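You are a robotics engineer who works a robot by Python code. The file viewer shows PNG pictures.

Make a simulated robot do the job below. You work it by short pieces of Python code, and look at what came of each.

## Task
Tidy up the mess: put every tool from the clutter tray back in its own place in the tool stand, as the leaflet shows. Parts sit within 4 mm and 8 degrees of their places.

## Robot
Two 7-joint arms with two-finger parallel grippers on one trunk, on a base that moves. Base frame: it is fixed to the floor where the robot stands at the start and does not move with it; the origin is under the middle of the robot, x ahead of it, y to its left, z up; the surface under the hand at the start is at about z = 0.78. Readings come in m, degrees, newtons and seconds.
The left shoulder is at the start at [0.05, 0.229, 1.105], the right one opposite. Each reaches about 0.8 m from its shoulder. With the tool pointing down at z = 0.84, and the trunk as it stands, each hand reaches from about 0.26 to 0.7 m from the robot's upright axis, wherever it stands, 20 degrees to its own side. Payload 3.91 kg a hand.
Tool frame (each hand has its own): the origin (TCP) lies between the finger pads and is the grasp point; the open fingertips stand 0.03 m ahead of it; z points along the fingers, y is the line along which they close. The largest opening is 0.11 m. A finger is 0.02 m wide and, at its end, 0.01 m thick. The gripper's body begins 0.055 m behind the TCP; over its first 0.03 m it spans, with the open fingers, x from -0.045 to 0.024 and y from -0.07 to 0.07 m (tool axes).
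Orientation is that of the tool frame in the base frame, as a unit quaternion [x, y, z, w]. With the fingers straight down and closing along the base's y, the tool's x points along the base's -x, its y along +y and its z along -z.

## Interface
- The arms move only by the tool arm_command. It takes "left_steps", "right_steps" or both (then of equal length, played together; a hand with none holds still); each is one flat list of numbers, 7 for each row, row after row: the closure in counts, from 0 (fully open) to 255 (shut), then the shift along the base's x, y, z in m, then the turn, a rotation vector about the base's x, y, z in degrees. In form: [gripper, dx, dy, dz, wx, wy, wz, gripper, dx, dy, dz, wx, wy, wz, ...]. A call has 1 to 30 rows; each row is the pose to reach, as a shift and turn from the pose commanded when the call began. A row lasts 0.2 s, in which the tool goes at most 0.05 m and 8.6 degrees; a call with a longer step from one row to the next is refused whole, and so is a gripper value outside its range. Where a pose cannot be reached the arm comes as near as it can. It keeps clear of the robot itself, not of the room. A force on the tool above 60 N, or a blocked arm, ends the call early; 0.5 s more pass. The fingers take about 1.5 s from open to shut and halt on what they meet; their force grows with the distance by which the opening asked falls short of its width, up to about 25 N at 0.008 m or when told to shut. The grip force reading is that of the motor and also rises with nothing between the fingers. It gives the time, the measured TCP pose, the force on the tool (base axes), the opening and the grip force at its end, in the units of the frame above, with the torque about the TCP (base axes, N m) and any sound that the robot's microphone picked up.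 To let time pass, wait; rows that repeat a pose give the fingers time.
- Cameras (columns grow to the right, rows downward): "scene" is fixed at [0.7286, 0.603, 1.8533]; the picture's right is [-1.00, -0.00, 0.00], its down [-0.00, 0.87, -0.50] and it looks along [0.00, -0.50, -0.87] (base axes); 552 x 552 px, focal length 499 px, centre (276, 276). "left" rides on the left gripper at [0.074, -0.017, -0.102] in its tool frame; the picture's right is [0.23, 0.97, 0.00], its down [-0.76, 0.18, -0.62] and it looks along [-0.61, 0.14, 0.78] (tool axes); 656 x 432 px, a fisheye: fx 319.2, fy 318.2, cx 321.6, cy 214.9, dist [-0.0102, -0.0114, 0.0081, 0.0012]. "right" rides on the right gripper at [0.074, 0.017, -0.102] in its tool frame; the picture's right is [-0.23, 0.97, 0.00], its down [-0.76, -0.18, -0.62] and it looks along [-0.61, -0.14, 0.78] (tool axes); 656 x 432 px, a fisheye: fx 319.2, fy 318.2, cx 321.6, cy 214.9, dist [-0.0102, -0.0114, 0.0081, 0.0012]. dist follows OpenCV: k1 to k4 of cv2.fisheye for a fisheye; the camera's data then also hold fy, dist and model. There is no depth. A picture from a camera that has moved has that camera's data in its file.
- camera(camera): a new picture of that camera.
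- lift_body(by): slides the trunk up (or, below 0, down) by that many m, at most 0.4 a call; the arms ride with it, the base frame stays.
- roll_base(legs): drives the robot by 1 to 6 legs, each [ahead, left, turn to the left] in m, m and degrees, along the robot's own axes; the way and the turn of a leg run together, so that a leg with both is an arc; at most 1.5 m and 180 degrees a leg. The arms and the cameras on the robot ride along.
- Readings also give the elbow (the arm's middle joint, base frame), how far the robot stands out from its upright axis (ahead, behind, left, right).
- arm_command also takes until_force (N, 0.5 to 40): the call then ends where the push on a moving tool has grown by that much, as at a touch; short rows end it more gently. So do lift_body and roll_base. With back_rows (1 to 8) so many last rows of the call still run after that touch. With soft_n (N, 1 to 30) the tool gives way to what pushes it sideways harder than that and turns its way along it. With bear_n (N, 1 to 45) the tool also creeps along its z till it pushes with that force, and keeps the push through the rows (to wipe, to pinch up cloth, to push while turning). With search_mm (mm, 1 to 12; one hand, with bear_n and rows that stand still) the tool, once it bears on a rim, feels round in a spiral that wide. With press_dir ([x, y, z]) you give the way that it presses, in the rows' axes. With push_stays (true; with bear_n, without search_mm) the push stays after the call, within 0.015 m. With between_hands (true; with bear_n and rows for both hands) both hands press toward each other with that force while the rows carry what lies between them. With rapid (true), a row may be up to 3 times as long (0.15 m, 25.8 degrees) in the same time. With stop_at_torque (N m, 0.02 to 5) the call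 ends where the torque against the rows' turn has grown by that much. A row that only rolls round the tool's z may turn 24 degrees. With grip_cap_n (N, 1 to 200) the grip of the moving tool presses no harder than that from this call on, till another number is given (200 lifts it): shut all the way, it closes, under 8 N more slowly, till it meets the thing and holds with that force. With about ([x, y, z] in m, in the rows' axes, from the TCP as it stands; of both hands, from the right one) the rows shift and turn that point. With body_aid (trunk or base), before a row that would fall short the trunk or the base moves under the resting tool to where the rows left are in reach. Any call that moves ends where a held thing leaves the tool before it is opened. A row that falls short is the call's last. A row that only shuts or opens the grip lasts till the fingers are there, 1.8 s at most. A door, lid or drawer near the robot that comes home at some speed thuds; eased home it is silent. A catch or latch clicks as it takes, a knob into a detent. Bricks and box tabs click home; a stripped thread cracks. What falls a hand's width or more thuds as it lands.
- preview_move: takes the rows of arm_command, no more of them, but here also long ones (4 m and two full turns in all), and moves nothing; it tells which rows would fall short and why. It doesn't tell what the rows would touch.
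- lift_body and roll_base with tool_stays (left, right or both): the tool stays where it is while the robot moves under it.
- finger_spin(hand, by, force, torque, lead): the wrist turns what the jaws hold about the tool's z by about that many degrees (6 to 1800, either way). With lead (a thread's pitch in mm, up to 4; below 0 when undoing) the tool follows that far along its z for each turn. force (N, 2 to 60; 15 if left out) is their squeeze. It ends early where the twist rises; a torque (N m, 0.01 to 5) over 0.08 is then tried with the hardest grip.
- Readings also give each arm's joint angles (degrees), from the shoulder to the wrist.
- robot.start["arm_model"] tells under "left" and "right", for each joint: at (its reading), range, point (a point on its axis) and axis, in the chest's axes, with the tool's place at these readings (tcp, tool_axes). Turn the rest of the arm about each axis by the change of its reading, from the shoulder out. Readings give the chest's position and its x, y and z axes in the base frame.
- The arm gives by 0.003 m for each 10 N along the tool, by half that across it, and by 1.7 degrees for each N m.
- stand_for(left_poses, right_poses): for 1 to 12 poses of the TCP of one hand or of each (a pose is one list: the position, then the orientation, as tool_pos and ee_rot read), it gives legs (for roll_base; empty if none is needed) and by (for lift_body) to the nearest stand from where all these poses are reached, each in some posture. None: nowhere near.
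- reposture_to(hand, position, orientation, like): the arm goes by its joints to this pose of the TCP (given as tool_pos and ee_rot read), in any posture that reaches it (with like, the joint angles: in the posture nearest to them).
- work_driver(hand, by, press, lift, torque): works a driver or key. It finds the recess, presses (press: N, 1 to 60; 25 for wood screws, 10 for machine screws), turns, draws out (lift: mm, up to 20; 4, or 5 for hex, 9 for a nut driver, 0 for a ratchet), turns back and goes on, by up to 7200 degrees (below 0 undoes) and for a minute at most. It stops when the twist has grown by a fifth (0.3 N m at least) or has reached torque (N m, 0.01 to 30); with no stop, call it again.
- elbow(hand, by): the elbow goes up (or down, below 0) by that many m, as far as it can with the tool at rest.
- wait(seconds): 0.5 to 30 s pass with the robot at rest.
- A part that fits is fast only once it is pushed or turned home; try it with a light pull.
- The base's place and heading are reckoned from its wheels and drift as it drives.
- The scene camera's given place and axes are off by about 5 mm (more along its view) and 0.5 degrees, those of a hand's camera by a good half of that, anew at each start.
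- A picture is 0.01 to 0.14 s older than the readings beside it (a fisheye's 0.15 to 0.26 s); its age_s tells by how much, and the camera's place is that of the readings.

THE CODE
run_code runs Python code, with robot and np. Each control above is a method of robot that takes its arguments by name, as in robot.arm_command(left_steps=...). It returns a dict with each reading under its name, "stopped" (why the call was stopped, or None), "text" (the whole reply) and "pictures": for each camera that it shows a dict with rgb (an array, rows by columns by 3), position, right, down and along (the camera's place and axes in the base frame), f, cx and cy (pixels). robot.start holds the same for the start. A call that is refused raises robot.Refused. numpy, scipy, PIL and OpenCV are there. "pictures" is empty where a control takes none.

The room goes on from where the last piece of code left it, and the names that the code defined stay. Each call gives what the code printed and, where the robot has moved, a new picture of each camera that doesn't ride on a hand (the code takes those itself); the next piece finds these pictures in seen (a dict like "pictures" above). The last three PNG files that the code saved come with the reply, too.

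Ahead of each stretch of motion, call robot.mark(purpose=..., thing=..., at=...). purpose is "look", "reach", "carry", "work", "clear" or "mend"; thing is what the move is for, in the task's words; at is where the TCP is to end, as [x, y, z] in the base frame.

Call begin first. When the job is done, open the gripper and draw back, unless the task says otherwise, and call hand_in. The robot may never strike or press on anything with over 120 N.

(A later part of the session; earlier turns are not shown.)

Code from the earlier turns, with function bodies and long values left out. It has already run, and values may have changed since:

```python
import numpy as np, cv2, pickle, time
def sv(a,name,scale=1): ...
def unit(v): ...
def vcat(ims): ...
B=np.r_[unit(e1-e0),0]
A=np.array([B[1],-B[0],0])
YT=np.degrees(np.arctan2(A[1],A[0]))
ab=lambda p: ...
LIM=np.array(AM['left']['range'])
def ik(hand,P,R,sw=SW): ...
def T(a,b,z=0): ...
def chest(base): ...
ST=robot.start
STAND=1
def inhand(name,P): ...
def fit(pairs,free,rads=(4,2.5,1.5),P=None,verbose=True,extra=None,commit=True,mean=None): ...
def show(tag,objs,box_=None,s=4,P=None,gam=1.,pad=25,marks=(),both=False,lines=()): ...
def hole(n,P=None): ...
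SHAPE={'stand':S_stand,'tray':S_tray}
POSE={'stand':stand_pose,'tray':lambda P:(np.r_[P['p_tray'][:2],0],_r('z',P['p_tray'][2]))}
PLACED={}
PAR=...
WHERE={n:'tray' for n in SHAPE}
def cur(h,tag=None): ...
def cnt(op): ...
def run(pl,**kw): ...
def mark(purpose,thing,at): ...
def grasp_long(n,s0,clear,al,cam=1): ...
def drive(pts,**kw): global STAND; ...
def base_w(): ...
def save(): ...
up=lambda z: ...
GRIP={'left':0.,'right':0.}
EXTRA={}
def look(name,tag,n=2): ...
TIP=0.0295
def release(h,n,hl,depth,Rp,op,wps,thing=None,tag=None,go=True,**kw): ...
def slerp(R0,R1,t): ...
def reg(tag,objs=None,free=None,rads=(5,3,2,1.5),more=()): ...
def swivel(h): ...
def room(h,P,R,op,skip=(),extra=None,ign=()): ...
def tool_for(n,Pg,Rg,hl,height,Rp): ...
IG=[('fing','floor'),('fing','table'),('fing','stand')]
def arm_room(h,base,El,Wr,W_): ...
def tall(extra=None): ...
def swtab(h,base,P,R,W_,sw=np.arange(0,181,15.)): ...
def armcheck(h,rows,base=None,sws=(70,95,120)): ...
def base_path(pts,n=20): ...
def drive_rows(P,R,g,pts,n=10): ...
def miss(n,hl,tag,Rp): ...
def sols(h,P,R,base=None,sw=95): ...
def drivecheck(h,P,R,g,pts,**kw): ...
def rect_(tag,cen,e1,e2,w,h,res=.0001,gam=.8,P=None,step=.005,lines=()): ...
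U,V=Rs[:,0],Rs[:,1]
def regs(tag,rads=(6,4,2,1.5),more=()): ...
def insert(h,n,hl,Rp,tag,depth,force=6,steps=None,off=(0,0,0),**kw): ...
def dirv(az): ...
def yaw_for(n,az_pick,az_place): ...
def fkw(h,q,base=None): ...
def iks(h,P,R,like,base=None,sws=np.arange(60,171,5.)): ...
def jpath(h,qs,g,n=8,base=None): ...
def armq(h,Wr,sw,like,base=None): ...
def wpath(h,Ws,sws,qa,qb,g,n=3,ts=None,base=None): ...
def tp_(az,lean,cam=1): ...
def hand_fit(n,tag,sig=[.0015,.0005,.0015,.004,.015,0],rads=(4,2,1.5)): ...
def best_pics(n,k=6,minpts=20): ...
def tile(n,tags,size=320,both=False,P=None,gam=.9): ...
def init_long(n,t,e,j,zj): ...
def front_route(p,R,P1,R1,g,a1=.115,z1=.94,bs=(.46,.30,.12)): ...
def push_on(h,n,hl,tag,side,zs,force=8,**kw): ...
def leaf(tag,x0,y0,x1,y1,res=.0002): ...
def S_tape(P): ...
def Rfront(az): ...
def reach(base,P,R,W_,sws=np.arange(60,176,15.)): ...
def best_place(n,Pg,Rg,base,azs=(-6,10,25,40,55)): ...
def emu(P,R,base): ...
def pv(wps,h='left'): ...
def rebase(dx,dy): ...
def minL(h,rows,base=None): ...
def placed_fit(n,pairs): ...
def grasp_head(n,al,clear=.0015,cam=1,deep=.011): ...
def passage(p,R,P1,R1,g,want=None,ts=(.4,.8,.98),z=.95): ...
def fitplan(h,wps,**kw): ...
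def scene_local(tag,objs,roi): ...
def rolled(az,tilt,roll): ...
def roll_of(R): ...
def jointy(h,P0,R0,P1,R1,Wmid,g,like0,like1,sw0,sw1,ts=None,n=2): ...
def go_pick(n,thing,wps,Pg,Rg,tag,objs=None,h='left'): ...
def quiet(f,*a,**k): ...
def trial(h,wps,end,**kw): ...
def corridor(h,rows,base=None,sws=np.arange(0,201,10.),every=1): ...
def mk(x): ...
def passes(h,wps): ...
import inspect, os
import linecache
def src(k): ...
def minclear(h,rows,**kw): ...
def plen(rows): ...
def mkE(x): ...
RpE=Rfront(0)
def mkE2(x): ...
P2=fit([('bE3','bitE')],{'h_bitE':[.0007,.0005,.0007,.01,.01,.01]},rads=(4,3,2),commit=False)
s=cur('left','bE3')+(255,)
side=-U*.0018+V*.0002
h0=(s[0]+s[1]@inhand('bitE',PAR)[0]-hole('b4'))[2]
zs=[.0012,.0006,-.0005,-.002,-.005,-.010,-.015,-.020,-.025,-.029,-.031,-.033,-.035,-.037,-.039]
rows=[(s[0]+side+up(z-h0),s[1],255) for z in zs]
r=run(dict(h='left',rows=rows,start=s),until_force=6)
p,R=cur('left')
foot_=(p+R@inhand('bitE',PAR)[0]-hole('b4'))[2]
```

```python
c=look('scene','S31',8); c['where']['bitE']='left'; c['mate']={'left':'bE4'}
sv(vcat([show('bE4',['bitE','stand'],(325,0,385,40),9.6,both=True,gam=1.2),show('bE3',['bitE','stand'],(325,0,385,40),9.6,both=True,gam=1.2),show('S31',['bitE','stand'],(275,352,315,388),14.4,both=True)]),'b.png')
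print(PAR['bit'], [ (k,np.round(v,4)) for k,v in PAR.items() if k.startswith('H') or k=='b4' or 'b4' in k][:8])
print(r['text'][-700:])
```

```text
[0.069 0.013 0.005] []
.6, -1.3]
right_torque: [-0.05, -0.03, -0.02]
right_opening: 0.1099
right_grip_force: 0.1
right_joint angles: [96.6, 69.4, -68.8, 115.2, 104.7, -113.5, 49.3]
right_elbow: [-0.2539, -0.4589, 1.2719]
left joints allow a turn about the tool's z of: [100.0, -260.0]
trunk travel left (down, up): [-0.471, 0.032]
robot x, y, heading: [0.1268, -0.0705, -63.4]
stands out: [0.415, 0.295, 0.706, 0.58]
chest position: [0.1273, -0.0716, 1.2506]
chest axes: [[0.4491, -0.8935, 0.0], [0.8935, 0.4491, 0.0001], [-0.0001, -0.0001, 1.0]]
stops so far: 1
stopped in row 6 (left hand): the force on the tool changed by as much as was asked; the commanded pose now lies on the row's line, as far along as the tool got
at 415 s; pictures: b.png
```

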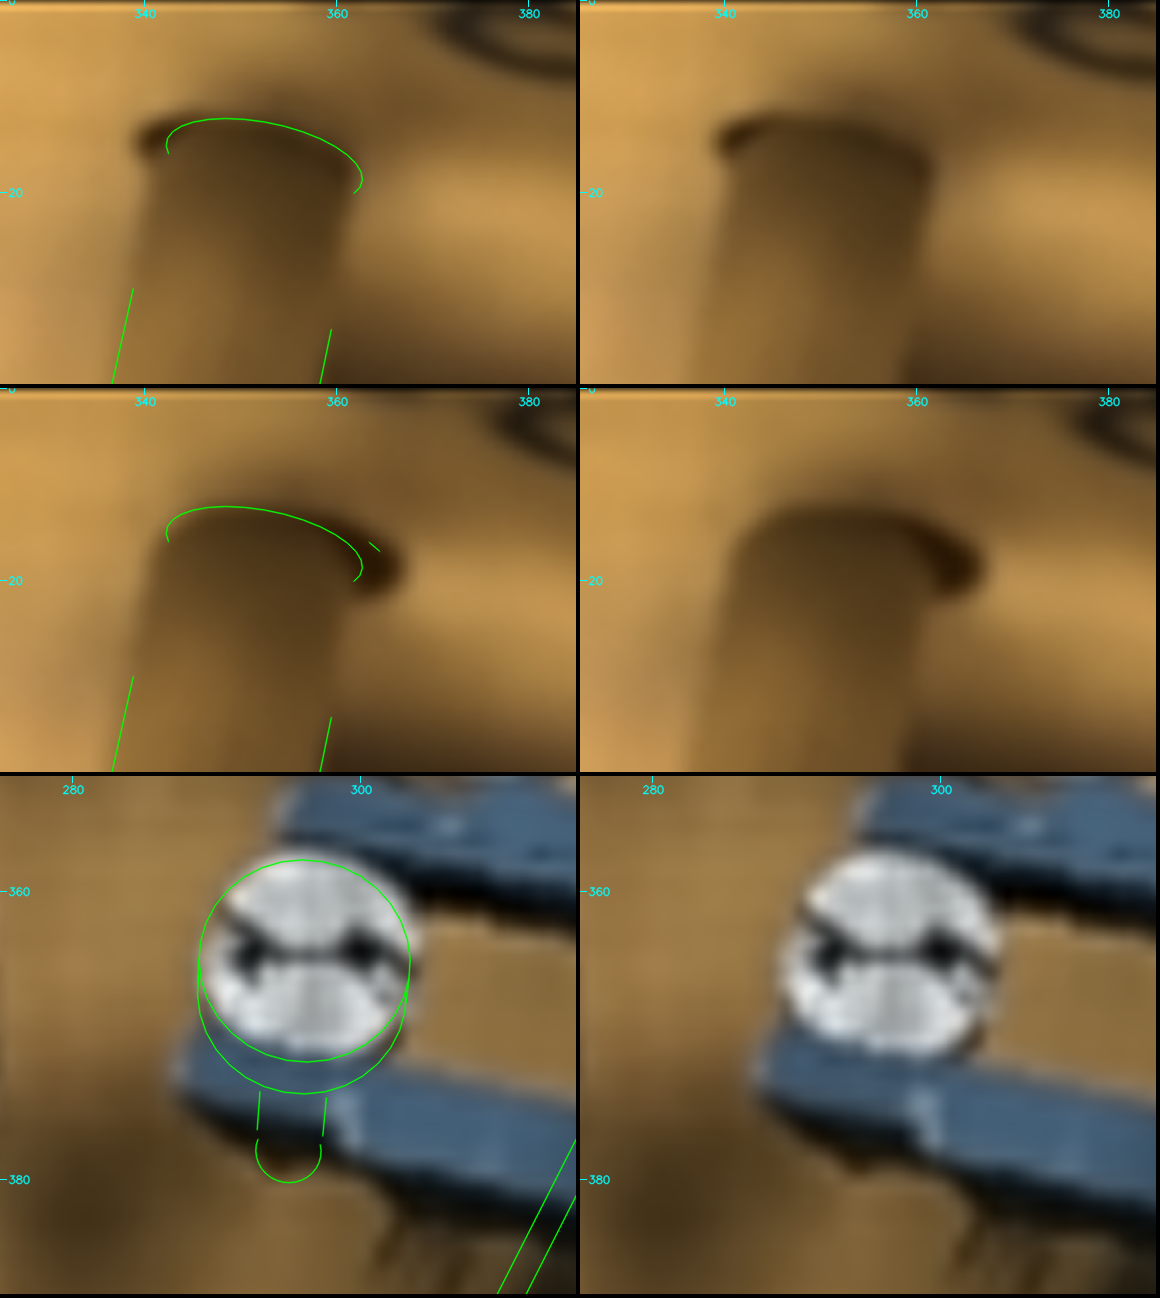

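```python
s=cur('left','bE4')+(255,); h0=(s[0]+s[1]@inhand('bitE',PAR)[0]-hole('b4'))[2]
prof=[(.0005,.0007,.0006),(.0005,.0012,0),(.0005,.0016,-.0007),(.0005,.0017,-.0014),(.0005,.0013,-.003)]+[(.0005,.0011,z) for z in (-.006,-.010,-.015,-.020,-.025,-.029,-.031,-.033,-.035,-.037,-.039)]
rows=[(s[0]+U*u+V*v+up(z-h0),s[1],255) for u,v,z in prof]
r=run(dict(h='left',rows=rows,start=s),until_force=7); p,R=cur('left'); foot_=(p+R@inhand('bitE',PAR)[0]-hole('b4'))[2]; print(foot_, r['stopped'])
look('left','bE5',3); PAR['e_bE5']=PAR['e_bE4'].copy(); regs('bE5',rads=(6,4,3,2,1.5),more=['dL','dM']); dd=miss('bitE','b4','bE5',RpE); sv(show('bE5',['stand','bitE','dL','dM','bitB'],(0,0,656,300),2),'a.png')
```

```text
stop: stopped in row 16 (left hand): the force on the tool changed by as much as was asked; the  | t 419.0 pos [0.6894, 0.2985, 0.8798] F [0.3, -0.3, 1.0] T [-0.04, -0.01, 0.01] open 0.0284 grip 24.6 q [-41.0, 2.2, 90.4, 77.2, 105.0, -54.7, -81.0] chest z 1.2506
  off target mm [-0.5 -1.8  5.5] deg [ 0.05 -0.42  0.11]
-0.0333337206099702 stopped in row 16 (left hand): the force on the tool changed by as much as was asked; the commanded pose now lies on the row's line, as far along as the tool got
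bE5/stand n110 0.14; bE5/dL n20 0.25; bE5/dM n36 0.19
  e_bE5 [ 1.6  1.4 -0.1 -0.4  3.  -4.5] +- [0.2 0.2 0.1 0.7 1.4 1.8]
foot - hole (u,v,z) mm [ -1.13   0.91 -33.53] turn deg [ 0.17  0.33 -0.25]
at 419 s; pictures: scene, a.png
```

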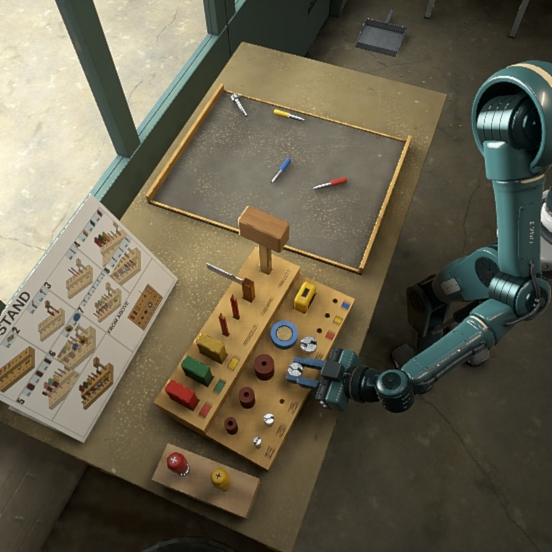

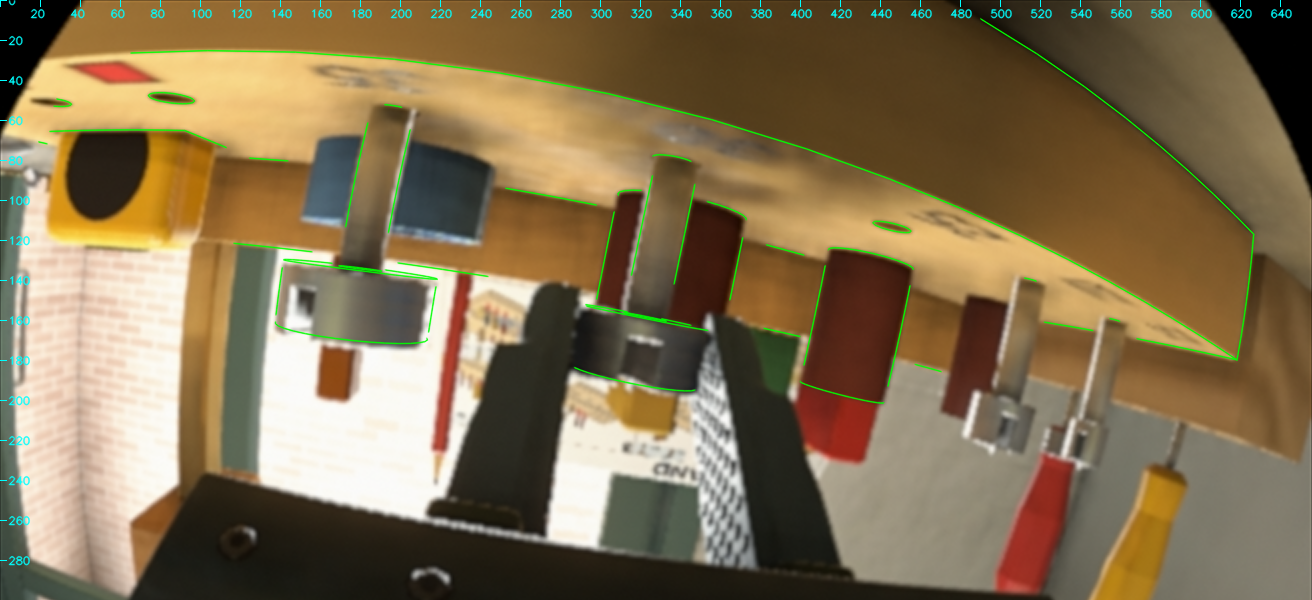

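```python
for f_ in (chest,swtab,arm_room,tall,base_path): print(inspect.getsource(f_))
print(EXTRA.keys(), base_w(), YT, IG)
for k,(p_,R_,pr) in EXTRA.items(): print(k,ab(p_),[(q.get('lo'),q.get('hi')) for q in pr][:3])
print(ST['stands out'], ST['trunk travel left (down, up)'])
```

```text
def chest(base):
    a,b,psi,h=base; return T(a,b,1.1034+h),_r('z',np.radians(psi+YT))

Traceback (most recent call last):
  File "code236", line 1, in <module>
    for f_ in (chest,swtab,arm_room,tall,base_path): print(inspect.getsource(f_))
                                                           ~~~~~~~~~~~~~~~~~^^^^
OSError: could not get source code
at 419 s; pictures: none, as the robot has not moved
```

```python
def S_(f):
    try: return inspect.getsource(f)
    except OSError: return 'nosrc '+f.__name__
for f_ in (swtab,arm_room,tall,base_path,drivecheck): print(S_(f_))
print(EXTRA.keys(), base_w(), YT, IG)
print(ST['stands out'], ST['trunk travel left (down, up)'])
ks=sorted(int(k[4:]) for k in linecache.cache if k.startswith('code')); print(ks[:5],len(ks))
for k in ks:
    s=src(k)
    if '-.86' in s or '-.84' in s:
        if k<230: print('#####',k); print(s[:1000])
```

```text
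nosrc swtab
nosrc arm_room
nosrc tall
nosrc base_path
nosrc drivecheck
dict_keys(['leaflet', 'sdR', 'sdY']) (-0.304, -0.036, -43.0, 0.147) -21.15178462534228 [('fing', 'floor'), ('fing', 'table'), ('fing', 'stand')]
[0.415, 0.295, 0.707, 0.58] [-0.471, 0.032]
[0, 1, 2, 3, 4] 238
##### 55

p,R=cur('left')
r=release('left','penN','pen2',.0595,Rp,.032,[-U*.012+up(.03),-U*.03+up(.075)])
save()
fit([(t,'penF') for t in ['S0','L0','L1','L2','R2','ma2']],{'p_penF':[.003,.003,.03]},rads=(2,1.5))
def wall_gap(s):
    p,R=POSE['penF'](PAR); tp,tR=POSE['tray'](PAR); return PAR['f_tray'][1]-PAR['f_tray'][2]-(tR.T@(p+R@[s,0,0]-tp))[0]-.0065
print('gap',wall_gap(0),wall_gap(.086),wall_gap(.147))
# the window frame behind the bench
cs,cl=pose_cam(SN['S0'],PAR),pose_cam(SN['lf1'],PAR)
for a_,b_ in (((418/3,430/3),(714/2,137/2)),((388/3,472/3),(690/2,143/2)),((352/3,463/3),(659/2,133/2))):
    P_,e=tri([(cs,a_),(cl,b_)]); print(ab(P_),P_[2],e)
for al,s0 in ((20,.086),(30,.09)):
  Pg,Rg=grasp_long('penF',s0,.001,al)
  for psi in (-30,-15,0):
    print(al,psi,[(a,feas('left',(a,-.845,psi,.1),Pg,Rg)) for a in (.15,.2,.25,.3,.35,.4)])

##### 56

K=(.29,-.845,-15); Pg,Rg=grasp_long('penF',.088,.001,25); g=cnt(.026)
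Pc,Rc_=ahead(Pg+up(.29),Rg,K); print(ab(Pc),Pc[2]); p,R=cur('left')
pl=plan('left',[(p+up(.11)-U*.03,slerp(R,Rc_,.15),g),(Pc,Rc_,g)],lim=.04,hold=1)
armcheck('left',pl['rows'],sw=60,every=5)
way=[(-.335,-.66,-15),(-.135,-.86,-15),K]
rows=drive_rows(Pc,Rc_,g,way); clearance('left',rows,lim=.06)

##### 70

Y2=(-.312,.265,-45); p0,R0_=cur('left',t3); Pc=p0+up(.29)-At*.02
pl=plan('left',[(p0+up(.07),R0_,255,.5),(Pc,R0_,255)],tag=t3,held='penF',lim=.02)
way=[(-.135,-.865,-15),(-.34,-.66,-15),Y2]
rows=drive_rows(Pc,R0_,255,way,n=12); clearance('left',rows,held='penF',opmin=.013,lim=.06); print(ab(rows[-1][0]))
at 419 s; pictures: none, as the robot has not moved
```

```python
WHERE['bitE']='stand'; PLACED['bitE']=('b4',.034,RpE); W_=tall(); SW=np.arange(45,166,15.)
for cam in (-1,1):
  for al in (20,26):
    Pg,Rg=grasp_head('bitC',al,cam=cam); print('cam',cam,al,roll_of(Rg),ab(Pg),room('left',Pg,Rg,.04,skip=('bitC',),ign=IG),[ (az,room('left',*tool_for('bitC',Pg,Rg,'b3',-.037,Rfront(az)),.036,skip=('bitC',),ign=[('fing','stand')])) for az in (0,8)])
    for K_ in ((.12,-.84,-20,.06),(.18,-.84,-15,.06),(.18,-.84,-15,.147),(.25,-.84,-15,.147),(.2,-.84,-35,.147),(.25,-.84,0,.147)):
        t=swtab('left',K_,Pg,Rg,W_,SW)
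        if t is None: print('   ',K_,'far'); continue
        print('   ',K_,round(t[0]),np.round(t[1]).astype(int),end=' '); sols('left',Pg,Rg,base=K_,sw=75)
WHERE['bitE']='left'
```

```text
cam -1 20 (138, 14, 0) [ 0.596 -0.254] (-2.0, 'fing', 'tray') [(0, (11.8, 'fing', 'bitE')), (8, (8.4, 'fing', 'bitE'))]
    (0.12, -0.84, -20, 0.06) 60 [13 18 24 31 38 44 12 12  8] [[-9, 68, 15, 60, 57, -91, -55], [-9, 68, 15, 60, -123, 91, 125]]
    (0.18, -0.84, -15, 0.06) 74 [ 9 14 21 30 24 47 38 26 18] [[-19, 65, 22, 74, 57, -94, -51], [-19, 65, 22, 74, -123, 94, 129]]
    (0.18, -0.84, -15, 0.147) 61 [ 22  27  32  39  46  54  30  -7 -17] [[-8, 60, 7, 61, 52, -83, -54], [-8, 60, 7, 61, -128, 83, 126]]
    (0.25, -0.84, -15, 0.147) 76 [19 24 30 29 22 13 -4 16  5] [[-30, 53, 28, 76, 49, -85, -53], [-30, 53, 28, 76, -131, 85, 127], [150, 127, -152, 76, 49, -85, -53], [150, 127, -152, 76, -131, 85, 127]]
    (0.2, -0.84, -35, 0.147) 67 [23 28 19 14  9  4  0 -1  4] [[-47, 42, 54, 67, 50, -82, -63], [-47, 42, 54, 67, -130, 82, 117], [133, 138, -126, 67, 50, -82, -63], [133, 138, -126, 67, -130, 82, 117]]
    (0.25, -0.84, 0, 0.147) 69 [ 20  24  30  38  46  43  11 -11 -15] [[10, 59, -17, 69, 51, -85, -50], [10, 59, -17, 69, -129, 85, 130]]
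cam -1 26 (138, 20, 0) [ 0.598 -0.255] (-1.7, 'fing', 'tray') [(0, (12.0, 'fing', 'bitE')), (8, (8.5, 'fing', 'bitE'))]
    (0.12, -0.84, -20, 0.06) 58 [11 15 21 27 34 41 -2  4  3] [[-2, 68, 6, 58, 53, -94, -53], [-2, 68, 6, 58, -127, 94, 127]]
    (0.18, -0.84, -15, 0.06) 73 [ 7 11 18 25 34  8 22 18 12] [[-13, 66, 15, 73, 52, -97, -49], [-13, 66, 15, 73, -128, 97, 131]]
    (0.18, -0.84, -15, 0.147) 60 [ 20  24  29  35  42  49  29  -3 -21] [[-2, 59, 1, 60, 47, -86, -51], [-2, 59, 1, 60, -133, 86, 129]]
    (0.25, -0.84, -15, 0.147) 76 [17 21 27 34 30 28 58 -1 -2] [[-26, 54, 23, 76, 44, -88, -50], [-26, 54, 23, 76, -136, 88, 130]]
    (0.2, -0.84, -35, 0.147) 66 [22 25 21 13  6  1 -2 -3  7] [[-45, 43, 51, 66, 44, -85, -59], [-45, 43, 51, 66, -136, 85, 121], [135, 137, -129, 66, 44, -85, -59], [135, 137, -129, 66, -136, 85, 121]]
    (0.25, -0.84, 0, 0.147) 68 [ 17  21  27  33  41  41  12  -9 -17] [[15, 57, -23, 68, 47, -88, -47], [15, 57, -23, 68, -133, 88, 133]]
cam 1 20 (138, 14, -180) [ 0.596 -0.254] (-2.0, 'fing', 'tray') [(0, (11.8, 'fing', 'bitE')), (8, (8.4, 'fing', 'bitE'))]
    (0.12, -0.84, -20, 0.06) 60 [13 18 24 31 38 44 12 12  8] [[-9, 68, 15, 60, 57, -91, 125], [-9, 68, 15, 60, -123, 91, -55]]
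    (0.18, -0.84, -15, 0.06) 74 [ 9 14 21 30 24 47 38 26 18] [[-19, 65, 22, 74, 57, -94, 129], [-19, 65, 22, 74, -123, 94, -51]]
    (0.18, -0.84, -15, 0.147) 61 [ 22  27  32  39  46  54  30  -7 -17] [[-8, 60, 7, 61, 52, -83, 126], [-8, 60, 7, 61, -128, 83, -54]]
    (0.25, -0.84, -15, 0.147) 76 [19 24 30 29 22 13 -4 16  5] [[-30, 53, 28, 76, 49, -85, 127], [-30, 53, 28, 76, -131, 85, -53], [150, 127, -152, 76, 49, -85, 127], [150, 127, -152, 76, -131, 85, -53]]
    (0.2, -0.84, -35, 0.147) 67 [23 28 19 14  9  4  0 -1  4] [[-47, 42, 54, 67, 50, -82, 117], [-47, 42, 54, 67, -130, 82, -63], [133, 138, -126, 67, 50, -82, 117], [133, 138, -126, 67, -130, 82, -63]]
    (0.25, -0.84, 0, 0.147) 69 [ 20  24  30  38  46  43  11 -11 -15] [[10, 59, -17, 69, 51, -85, 130], [10, 59, -17, 69, -129, 85, -50]]
cam 1 26 (138, 20, -180) [ 0.598 -0.255] (-1.7, 'fing', 'tray') [(0, (12.0, 'fing', 'bitE')), (8, (8.5, 'fing', 'bitE'))]
    (0.12, -0.84, -20, 0.06) 58 [11 15 21 27 34 41 -2  4  3] [[-2, 68, 6, 58, 53, -94, 127], [-2, 68, 6, 58, -127, 94, -53]]
    (0.18, -0.84, -15, 0.06) 73 [ 7 11 18 25 34  8 22 18 12] [[-13, 66, 15, 73, 52, -97, 131], [-13, 66, 15, 73, -128, 97, -49]]
    (0.18, -0.84, -15, 0.147) 60 [ 20  24  29  35  42  49  29  -3 -21] [[-2, 59, 1, 60, 47, -86, 129], [-2, 59, 1, 60, -133, 86, -51]]
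    (0.25, -0.84, -15, 0.147) 76 [17 21 27 34 30 28 58 -1 -2] [[-26, 54, 23, 76, 44, -88, 130], [-26, 54, 23, 76, -136, 88, -50]]
    (0.2, -0.84, -35, 0.147) 66 [22 25 21 13  6  1 -2 -3  7] [[-45, 43, 51, 66, 44, -85, 121], [-45, 43, 51, 66, -136, 85, -59], [135, 137, -129, 66, 44, -85, 121], [135, 137, -129, 66, -136, 85, -59]]
    (0.25, -0.84, 0, 0.147) 68 [ 17  21  27  33  41  41  12  -9 -17] [[15, 57, -23, 68, 47, -88, 133], [15, 57, -23, 68, -133, 88, -47]]
at 419 s; pictures: none, as the robot has not moved
```

```python
print(PAR['f_tray'],[(np.round(q['lo'],4),np.round(q['hi'],4)) for q in SHAPE['tray'](PAR) if q['k']=='box'])
for al in (20,26):
    Pg,Rg=grasp_head('bitC',al,cam=-1); pC,RC=POSE['bitC'](PAR); ax=unit(RC[:,0]*[1,1,0])
    for op in (.031,.033,.036):
        print(al,op,[(s_,room('left',Pg-ax*s_*1e-3,Rg,op,skip=('bitC',),ign=IG)[0]) for s_ in (0,2,4,6)])
print(best_pics('bitC'))
sv(tile('bitC',best_pics('bitC')[:4],size=320,both=True),'a.png')
```

```text
[0.469 0.598 0.009 0.026 0.006 0.006] [(array([0.  , 0.  , 0.79]), array([0.009, 0.469, 0.815])), (array([0.589, 0.   , 0.79 ]), array([0.598, 0.469, 0.815])), (array([0.009, 0.   , 0.79 ]), array([0.589, 0.006, 0.796])), (array([0.009, 0.463, 0.79 ]), array([0.589, 0.469, 0.796]))]
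20 0.031 [(0, -0.8), (2, -0.1), (4, 1.2), (6, 2.6)]
20 0.033 [(0, -1.6), (2, -0.4), (4, 0.5), (6, 1.8)]
20 0.036 [(0, -1.7), (2, -1.3), (4, -0.4), (6, 0.7)]
26 0.031 [(0, -0.6), (2, 0.2), (4, 1.5), (6, 2.9)]
26 0.033 [(0, -1.0), (2, -0.5), (4, 0.8), (6, 2.1)]
26 0.036 [(0, -1.7), (2, -0.8), (4, -0.3), (6, 1.0)]
[(0.244, 'bB1d'), (0.244, 'bB1dg'), (0.256, 'bB1'), (0.307, 'bB2'), (0.317, 't2d'), (0.326, 't2')]
Traceback (most recent call last):
  File "code239", line 7, in <module>
    sv(tile('bitC',best_pics('bitC')[:4],size=320,both=True),'a.png')
       ~~~~^^^^^^^^^^^^^^^^^^^^^^^^^^^^^^^^^^^^^^^^^^^^^^^^^
  File "code144", line 4, in tile
    c=SN[t]; cam=pose_cam(c,P or PAR); X=obj_pts(n,c,P or PAR,cam)[0]; uv=proj(cam,X); m=(uv.min(0)+uv.max(0))/2; w=(uv.max(0)-uv.min(0)).max()/2*1.15+6
      ~~^^^
KeyError: (0.244, 'bB1d')
at 419 s; pictures: none, as the robot has not moved
```

```python
WHERE['bitE']='stand'; W_=tall(); SWS=np.arange(30,166,15.)
def branch(P,R,base,sws=np.arange(35,126,10.)):
    """number of swivels at which the present branch (q6<0) has 8 deg margin; elbow bend"""
    c,Rc=chest(base); r=ik('left',Rc.T@(P-c),Rc.T@R,np.radians(sws))
    if r is None: return 0,0
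    Q=r[0].reshape(4,len(sws),7); m=np.minimum(Q-LIM[:,0],LIM[:,1]-Q).min(2); ok=((m>8)&(Q[:,:,5]<0)&(Q[:,:,1]<95)).any(0)
    return int(ok.sum()),int(Q[0,0,3])
PgC,RgC=grasp_head('bitC',24,cam=-1)
for base in [(-.308,-.04,-43,.147),(-.308,-.08,-43,.147),(-.308,-.12,-43,.147),(-.308,-.12,-30,.147),(-.308,-.16,-30,.147),(-.308,-.16,-20,.147),(-.308,-.2,-45,.147),(-.308,-.2,-55,.147),(-.308,-.25,-55,.1)]:
    s='%s C%s'%(base,[branch(*tool_for('bitC',PgC,RgC,'b3',-.035,Rfront(az)),base) for az in (4,)])
    for n,al in (('nR',26),('nB',26),('nY',10)):
        Pg,Rg=grasp_long(n,.085,.0015,al,-1); s+=' | %s %s %s'%(n,branch(Pg,Rg,base),[branch(*tool_for(n,Pg,Rg,n,-.035,Rfront(az)),base)[0] for az in (-20,-6,10,25,40)])
    print(s)
WHERE['bitE']='left'
```

```text
(-0.308, -0.04, -43, 0.147) C[(5, 60)] | nR (10, 102) [5, 5, 0, 0, 1] | nB (10, 43) [1, 0, 0, 0, 0] | nY (0, 0) [6, 1, 0, 0, 1]
(-0.308, -0.08, -43, 0.147) C[(6, 43)] | nR (10, 106) [5, 5, 3, 1, 1] | nB (10, 52) [5, 0, 0, 0, 0] | nY (0, 0) [6, 5, 0, 0, 1]
(-0.308, -0.12, -43, 0.147) C[(0, 0)] | nR (10, 110) [5, 5, 5, 5, 2] | nB (10, 58) [5, 4, 0, 0, 0] | nY (0, 0) [6, 5, 2, 0, 2]
(-0.308, -0.12, -30, 0.147) C[(6, 41)] | nR (10, 101) [5, 5, 5, 5, 5] | nB (10, 34) [5, 5, 3, 3, 4] | nY (0, 0) [6, 5, 4, 3, 5]
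(-0.308, -0.16, -30, 0.147) C[(0, 0)] | nR (10, 105) [6, 5, 5, 5, 5] | nB (10, 43) [5, 5, 5, 3, 4] | nY (0, 0) [6, 5, 4, 4, 5]
(-0.308, -0.16, -20, 0.147) C[(5, 26)] | nR (10, 97) [6, 6, 6, 6, 6] | nB (0, 0) [6, 5, 5, 5, 6] | nY (0, 0) [5, 5, 4, 6, 10]
(-0.308, -0.2, -45, 0.147) C[(0, 0)] | nR (10, 116) [6, 5, 5, 5, 5] | nB (10, 68) [5, 5, 5, 1, 1] | nY (0, 0) [6, 5, 5, 4, 5]
(-0.308, -0.2, -55, 0.147) C[(0, 0)] | nR (10, 120) [0, 5, 5, 5, 5] | nB (10, 75) [5, 5, 3, 0, 0] | nY (0, 0) [0, 5, 5, 4, 2]
(-0.308, -0.25, -55, 0.1) C[(0, 0)] | nR (5, 127) [0, 0, 4, 4, 4] | nB (9, 83) [4, 4, 4, 3, 1] | nY (10, 14) [0, 5, 5, 4, 3]
at 419 s; pictures: none, as the robot has not moved
```

```python
p,R=cur('left'); back=-unit(R[:,2]*[1,1,0])
r=release('left','bitE','b4',.034,RpE,.040,[up(.025)+back*.025,up(.075)+back*.04],'30 mm Forstner bit'); save()
look('left','bE6',3); regs('bE6',more=['dL','dM']); placed_fit('bitE',['bE6']); sv(show('bE6',['stand','bitE','bitB'],(0,0,656,300),2),'a.png')
K=(.21,-.845,-20); ROUTE=[(-.335,-.66,-20),(-.135,-.86,-20),K]
p,R=cur('left'); print(ab(p),p[2]); drivecheck('left',p,R,GRIP['left'],ROUTE,lim=.07)
for P_,R_,*_ in drive_rows(p,R,0,ROUTE,n=4): print(ab(P_),end=' ')
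```

```text
clear: fing-bitE 3.8@1, fing-bitB 10.9@1 (6 rows)
stop: None | t 420.8 pos [0.6509, 0.3138, 0.9532] F [-0.2, 0.7, 0.4] T [-0.04, -0.02, 0.02] open 0.0401 grip 0.2 q [-48.9, -4.0, 94.6, 89.7, 106.7, -58.0, -71.1] chest z 1.2506
  off target mm [-1.   1.4 -1.6] deg [-0.01  0.58  0.2 ]
bE6/stand n129 0.17; bE6/dL n50 0.44; bE6/dM n56 0.33
  e_bE6 [ 2.4 -0.7 -3.  -1.5 -2.3 -4.1] +- [0.3 0.3 0.3 0.7 1.6 2. ]
bitE depth 32.6 tilt [1.4 0.3]
[0.053 0.507] 0.9532
base to bench min 0.318
clear: all over 70 mm (30 rows)
arm room on the way [221. 221. 221.]
base to bench min 0.32
[-0.034  0.386] [-0.109  0.256] [-0.171  0.12 ] [-0.218 -0.021] [-0.168 -0.071] [-0.118 -0.121] [-0.068 -0.171] [-0.018 -0.221] [ 0.068 -0.217] [ 0.154 -0.214] [ 0.24 -0.21] [ 0.327 -0.206]
at 421 s; pictures: scene, a.png
```

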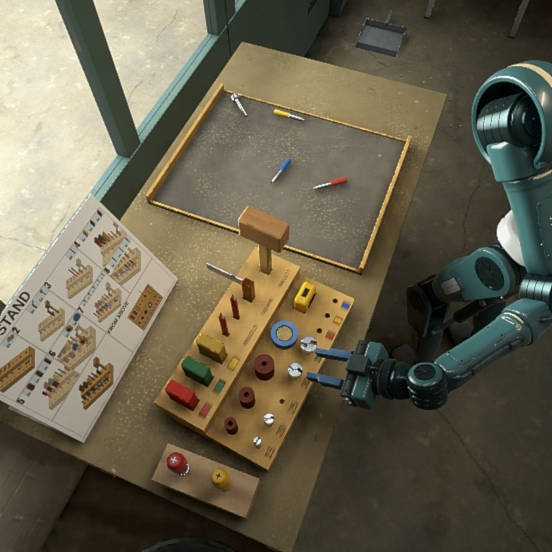

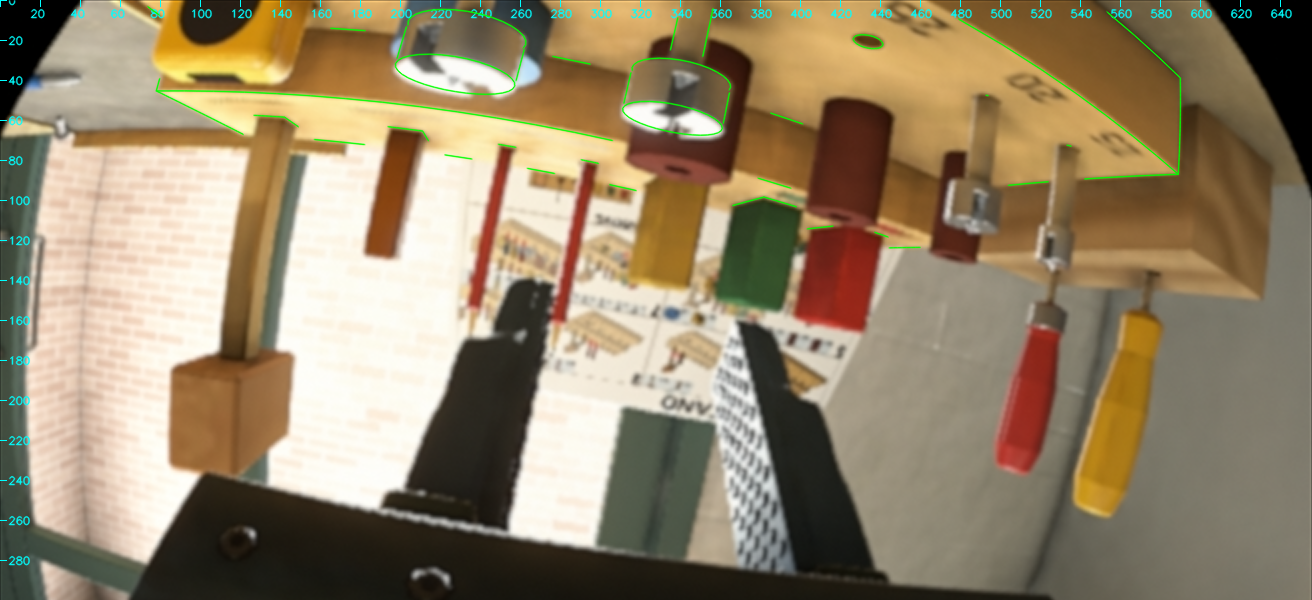

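```python
Pg,Rg=grasp_head('bitC',24,cam=-1); print(branch(Pg,Rg,K+(.147,)))
mark('reach','25 mm Forstner bit',Pg)
drive(ROUTE); look('left','bC0',3); look('scene','S32',3)
print(base_w())
sv(show('bC0',['tray','bitC','nY','nB','nR','stand','mallet'],(0,0,656,432),2),'a.png')
```

```text
(10, 68)
legs [[0.3017, -0.5516, 23.0], [0.2563, -0.1195, 0.0], [0.3191, 0.1321, 0.0]]
stop None base (0.199, -0.843, -20.0, 0.148) chest z 1.2514
   stops so far : 1
(0.199, -0.843, -20.0, 0.148)
at 430 s; pictures: scene, a.png
```

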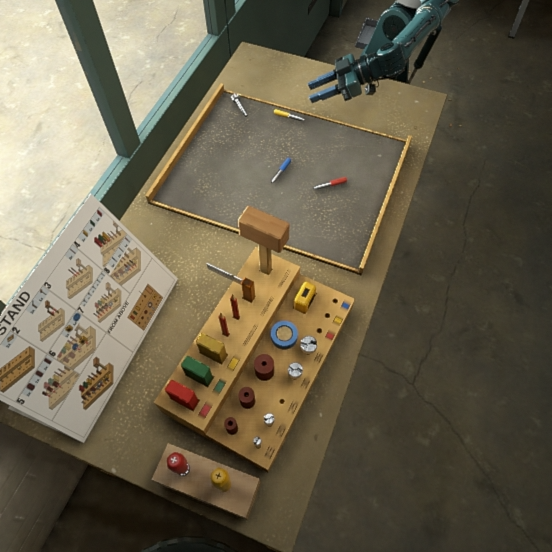

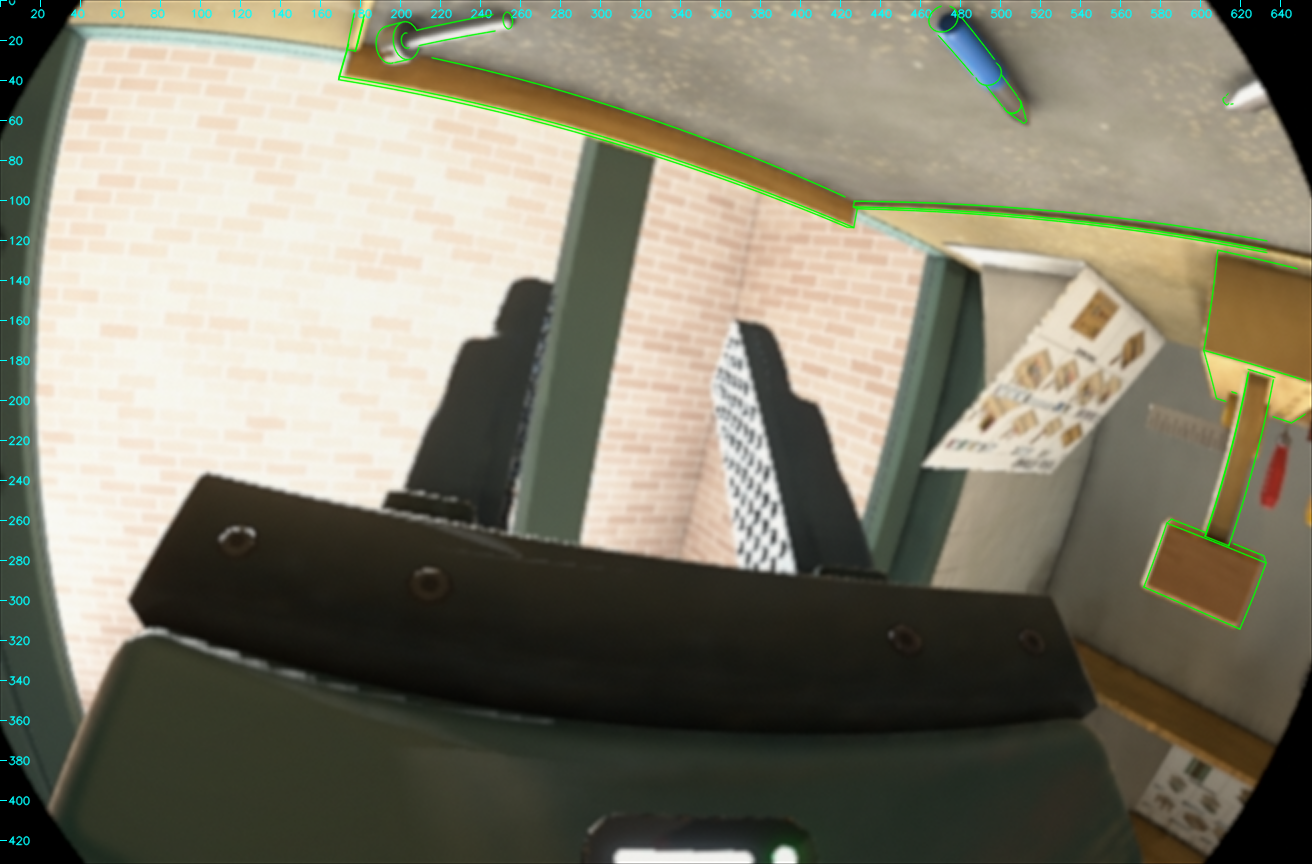

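```python
reg('bC0',['tray','bitC','nB','stand'],free={'D%d'%STAND:[.01,.01,.02]},rads=(6,4,3,2)); print(base_w())
pC,RC=POSE['bitC'](PAR); axC=unit(RC[:,0]*[1,1,0])
Pg,Rg=grasp_head('bitC',24,cam=-1); Pg=Pg-axC*.002; g=cnt(.033); p,R=cur('left'); q0=ST['left_joint angles']; sols('left',Pg,Rg,sw=72); print(swivel('left'),ab(p-R[:,2]*.19),(p-R[:,2]*.19)[2],ab(Pg-Rg[:,2]*.19),(Pg-Rg[:,2]*.19)[2])
Pe=Pg+up(.065)-A*.01
W0=p-R[:,2]*.19; W1=Pe-Rg[:,2]*.19
wj=jointy('left',p,R,Pe,Rg,[W0*.5+W1*.5+up(.02)],g,q0,[-25,55,25,66,48,-85,-55],55,72,None,4)
wps=wj+[(Pg+up(.026),Rg,g,.7)]
pl=fitplan('left',wps+[(Pg+up(.005),Rg,g)],lim=.05); armcheck('left',pl['rows'],sws=(40,55,70,85,100)); minL('left',pl['rows']); print(plen(pl['rows']))
```

```text
bC0/tray n68 0.54; bC0/bitC n74 0.56; bC0/nB n47 0.49; bC0/stand n48 0.14
  D12 [-22.4 -21.3  -6.5] +- [0.6 0.6 0.9]
(0.204, -0.848, -19.6, 0.148)
[[-23, 54, 26, 66, 45, -86, -56], [-23, 54, 26, 66, -135, 86, 124], [157, 126, -154, 66, 45, -86, -56], [157, 126, -154, 66, -135, 86, 124]]
58.1850913811309 [ 0.161 -0.274] 1.0378709384540896 [ 0.639 -0.293] 1.003080881267018
[-47.  -3.  97.  89. 104. -60. -71.] [-34.  56.  39.  77.  48. -95. -54.]
[ 0.373 -0.247] 0.939 (11, 55, -178) | [ 0.417 -0.281] 0.925 (-1, 47, -177) | [ 0.449 -0.304] 0.913 (-12, 37, -175) | [ 0.476 -0.314] 0.904 (-20, 27, -174) | [ 0.501 -0.312] 0.889 (-29, 16, -175) | [ 0.526 -0.299] 0.881 (-37, 5, -178) | [ 0.555 -0.278] 0.88 (141, 6, 3) | [ 0.585 -0.254] 0.887 (138, 18, 0) | 
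clear: fing-tray 0.8@17, fing-bitC 4.5@16, fing-floor 6.7@17, fing-table 14.8@17, wrist-wall 46.8@17 (18 rows)
every row is in reach
arm room by swivel (40, 55, 70, 85, 100) [156. 191. 191. 191. 191.] rows [ 6 17 17 17 17] swivel now 58
shoulder-wrist 0.412..0.532 (row 7)
(np.float64(0.371), 108)
at 430 s; pictures: scene
```

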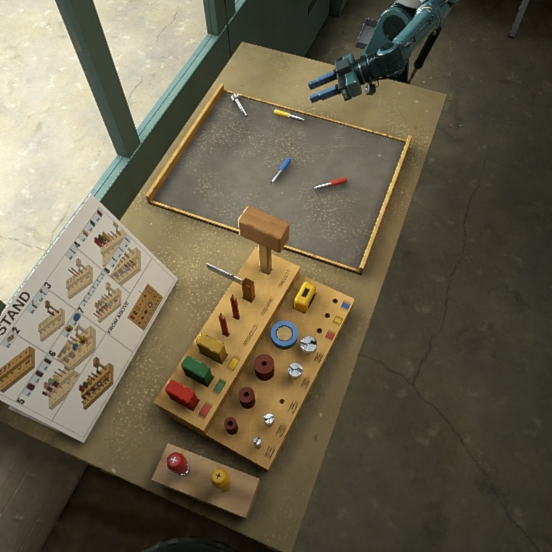

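```python
wps=[(p*.45+Pe*.55+up(.005),slerp(R,Rg,.6),g),(Pe,Rg,g),(Pg+up(.026),Rg,g,.7)]
pl,txt=quiet(fitplan,'left',wps+[(Pg+up(.005),Rg,g)],lim=.05); print(txt); armcheck('left',pl['rows'],sws=(40,55,70,85,100)); minL('left',pl['rows'])
if 'every row is in reach' in txt:
    ok=go_pick('bitC','25 mm Forstner bit',wps,Pg,Rg,'bC1',objs=['tray','bitC','nY']); print(ok)
```

```text
clear: fing-tray 0.8@16, fing-bitC 4.5@15, fing-floor 6.7@16, fing-table 14.8@16, wrist-wall 46.8@16 (17 rows)
every row is in reach

arm room by swivel (40, 55, 70, 85, 100) [165. 191. 191. 191. 191.] rows [ 3 16 16 16 16] swivel now 58
shoulder-wrist 0.425..0.532 (row 7)
clear: fing-bitC 10.0@15 (16 rows)
stop: None | t 433.1 pos [0.8964, -0.5852, 0.849] F [-0.1, 0.6, 0.6] T [0.02, -0.02, -0.04] open 0.0339 grip 0.1 q [-29.5, 58.4, 27.9, 70.6, 50.8, -87.4, -52.1] chest z 1.2513
  off target mm [1.5 0.2 0.5] deg [ 0.29 -0.08  0.23]
swivel 78
bC1/tray n17 0.35; bC1/bitC n56 0.89
  e_bC1 [-1.3 -0.1  1.8  0.8 -0.5 -0.9] +- [0.2 0.2 0.7 1.9 1.9 1.5]
hand - grasp [ 0.   0.3 28.4]
bC1/bitC n56 0.46
  p_bitC [  839.4  -538.  -1113.4] +- [0.3 0.2 4.3]
shift [  1.1  -0.2 -11.7]
True
at 433 s; pictures: scene, a.png, b.png
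```

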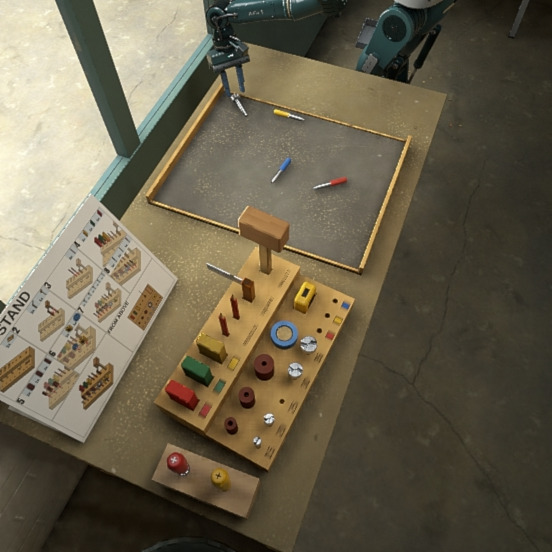

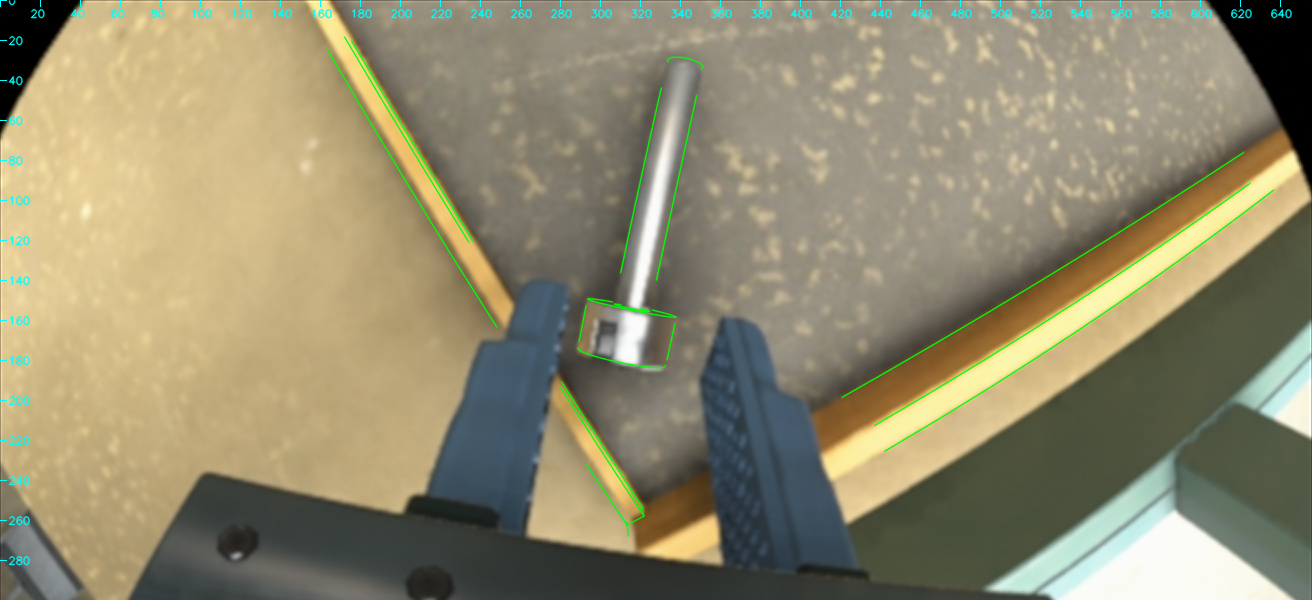

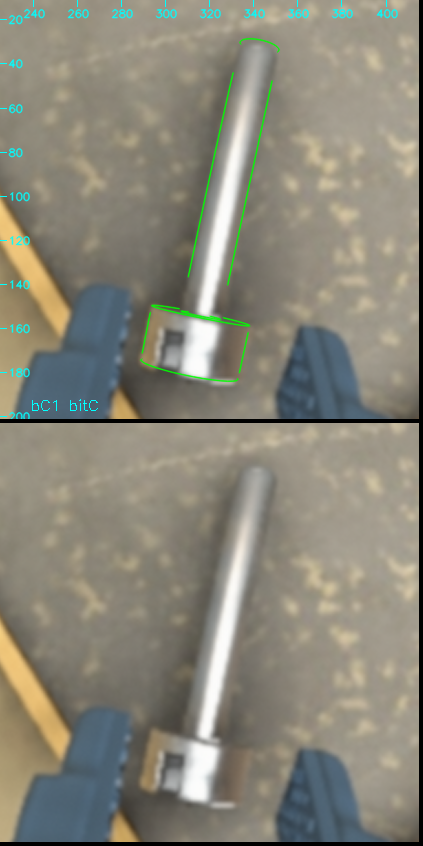

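```python
fit([('bC1','bitC'),('bC0','bitC'),('bB1','bitC')],{'p_bitC':[.002,.002,.02]},rads=(4,3,2))
Pg,Rg=grasp_head('bitC',24,cam=-1); pC,RC=POSE['bitC'](PAR); axC=unit(RC[:,0]*[1,1,0]); Pg=Pg-axC*.002
def tips(P,R,op):
    return [np.array([[-.01,s*op/2,TIP],[.01,s*op/2,TIP],[.01,s*(op/2+.01),TIP],[-.01,s*(op/2+.01),TIP],[-.01,s*op/2,TIP]])@R.T+P for s in (1,-1)]
fl=[np.c_[l[:,:2],np.full(5,.796)] for l in tips(Pg,Rg,.034)]
tp,tR=POSE['tray'](PAR); wl=[np.array([[.5,y,.796],[.6,y,.796]])@tR.T+tp for y in (0,.006,.463,.469)]
print([ab(w[0]) for w in wl],[np.round(l[:4,2]-PAR['zf'][0],4) for l in tips(Pg,Rg,.034)])
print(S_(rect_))
sv(rect_('bC1',T(.585,-.255,.796),A,B,.1,.08,res=.0001,lines=fl+wl),'a.png')
sv(show('bC1',['bitC','tray'],(180,60,360,280),4.5,both=True),'b.png')
```

```text
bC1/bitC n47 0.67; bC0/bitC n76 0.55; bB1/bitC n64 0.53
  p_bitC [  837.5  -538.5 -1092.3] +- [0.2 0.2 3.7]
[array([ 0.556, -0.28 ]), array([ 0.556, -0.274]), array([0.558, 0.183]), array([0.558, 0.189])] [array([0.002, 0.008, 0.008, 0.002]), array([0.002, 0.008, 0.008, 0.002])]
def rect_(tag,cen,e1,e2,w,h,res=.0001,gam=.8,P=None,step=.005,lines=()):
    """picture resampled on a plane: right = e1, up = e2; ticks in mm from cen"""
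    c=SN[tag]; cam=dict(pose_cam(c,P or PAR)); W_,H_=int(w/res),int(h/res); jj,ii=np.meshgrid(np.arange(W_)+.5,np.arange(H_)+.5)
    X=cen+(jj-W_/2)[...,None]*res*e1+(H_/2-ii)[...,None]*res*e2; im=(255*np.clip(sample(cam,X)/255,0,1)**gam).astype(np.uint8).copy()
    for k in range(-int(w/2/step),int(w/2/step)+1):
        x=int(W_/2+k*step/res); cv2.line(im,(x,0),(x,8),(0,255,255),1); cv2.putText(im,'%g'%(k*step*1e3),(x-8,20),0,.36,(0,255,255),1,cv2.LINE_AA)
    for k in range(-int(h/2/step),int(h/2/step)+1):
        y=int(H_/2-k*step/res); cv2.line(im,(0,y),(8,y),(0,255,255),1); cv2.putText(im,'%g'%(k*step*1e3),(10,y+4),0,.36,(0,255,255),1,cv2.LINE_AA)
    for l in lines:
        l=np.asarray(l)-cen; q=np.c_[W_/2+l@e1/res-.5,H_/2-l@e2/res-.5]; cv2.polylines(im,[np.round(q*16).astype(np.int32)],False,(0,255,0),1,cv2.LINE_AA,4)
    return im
at 433 s; pictures: a.png, b.png
```

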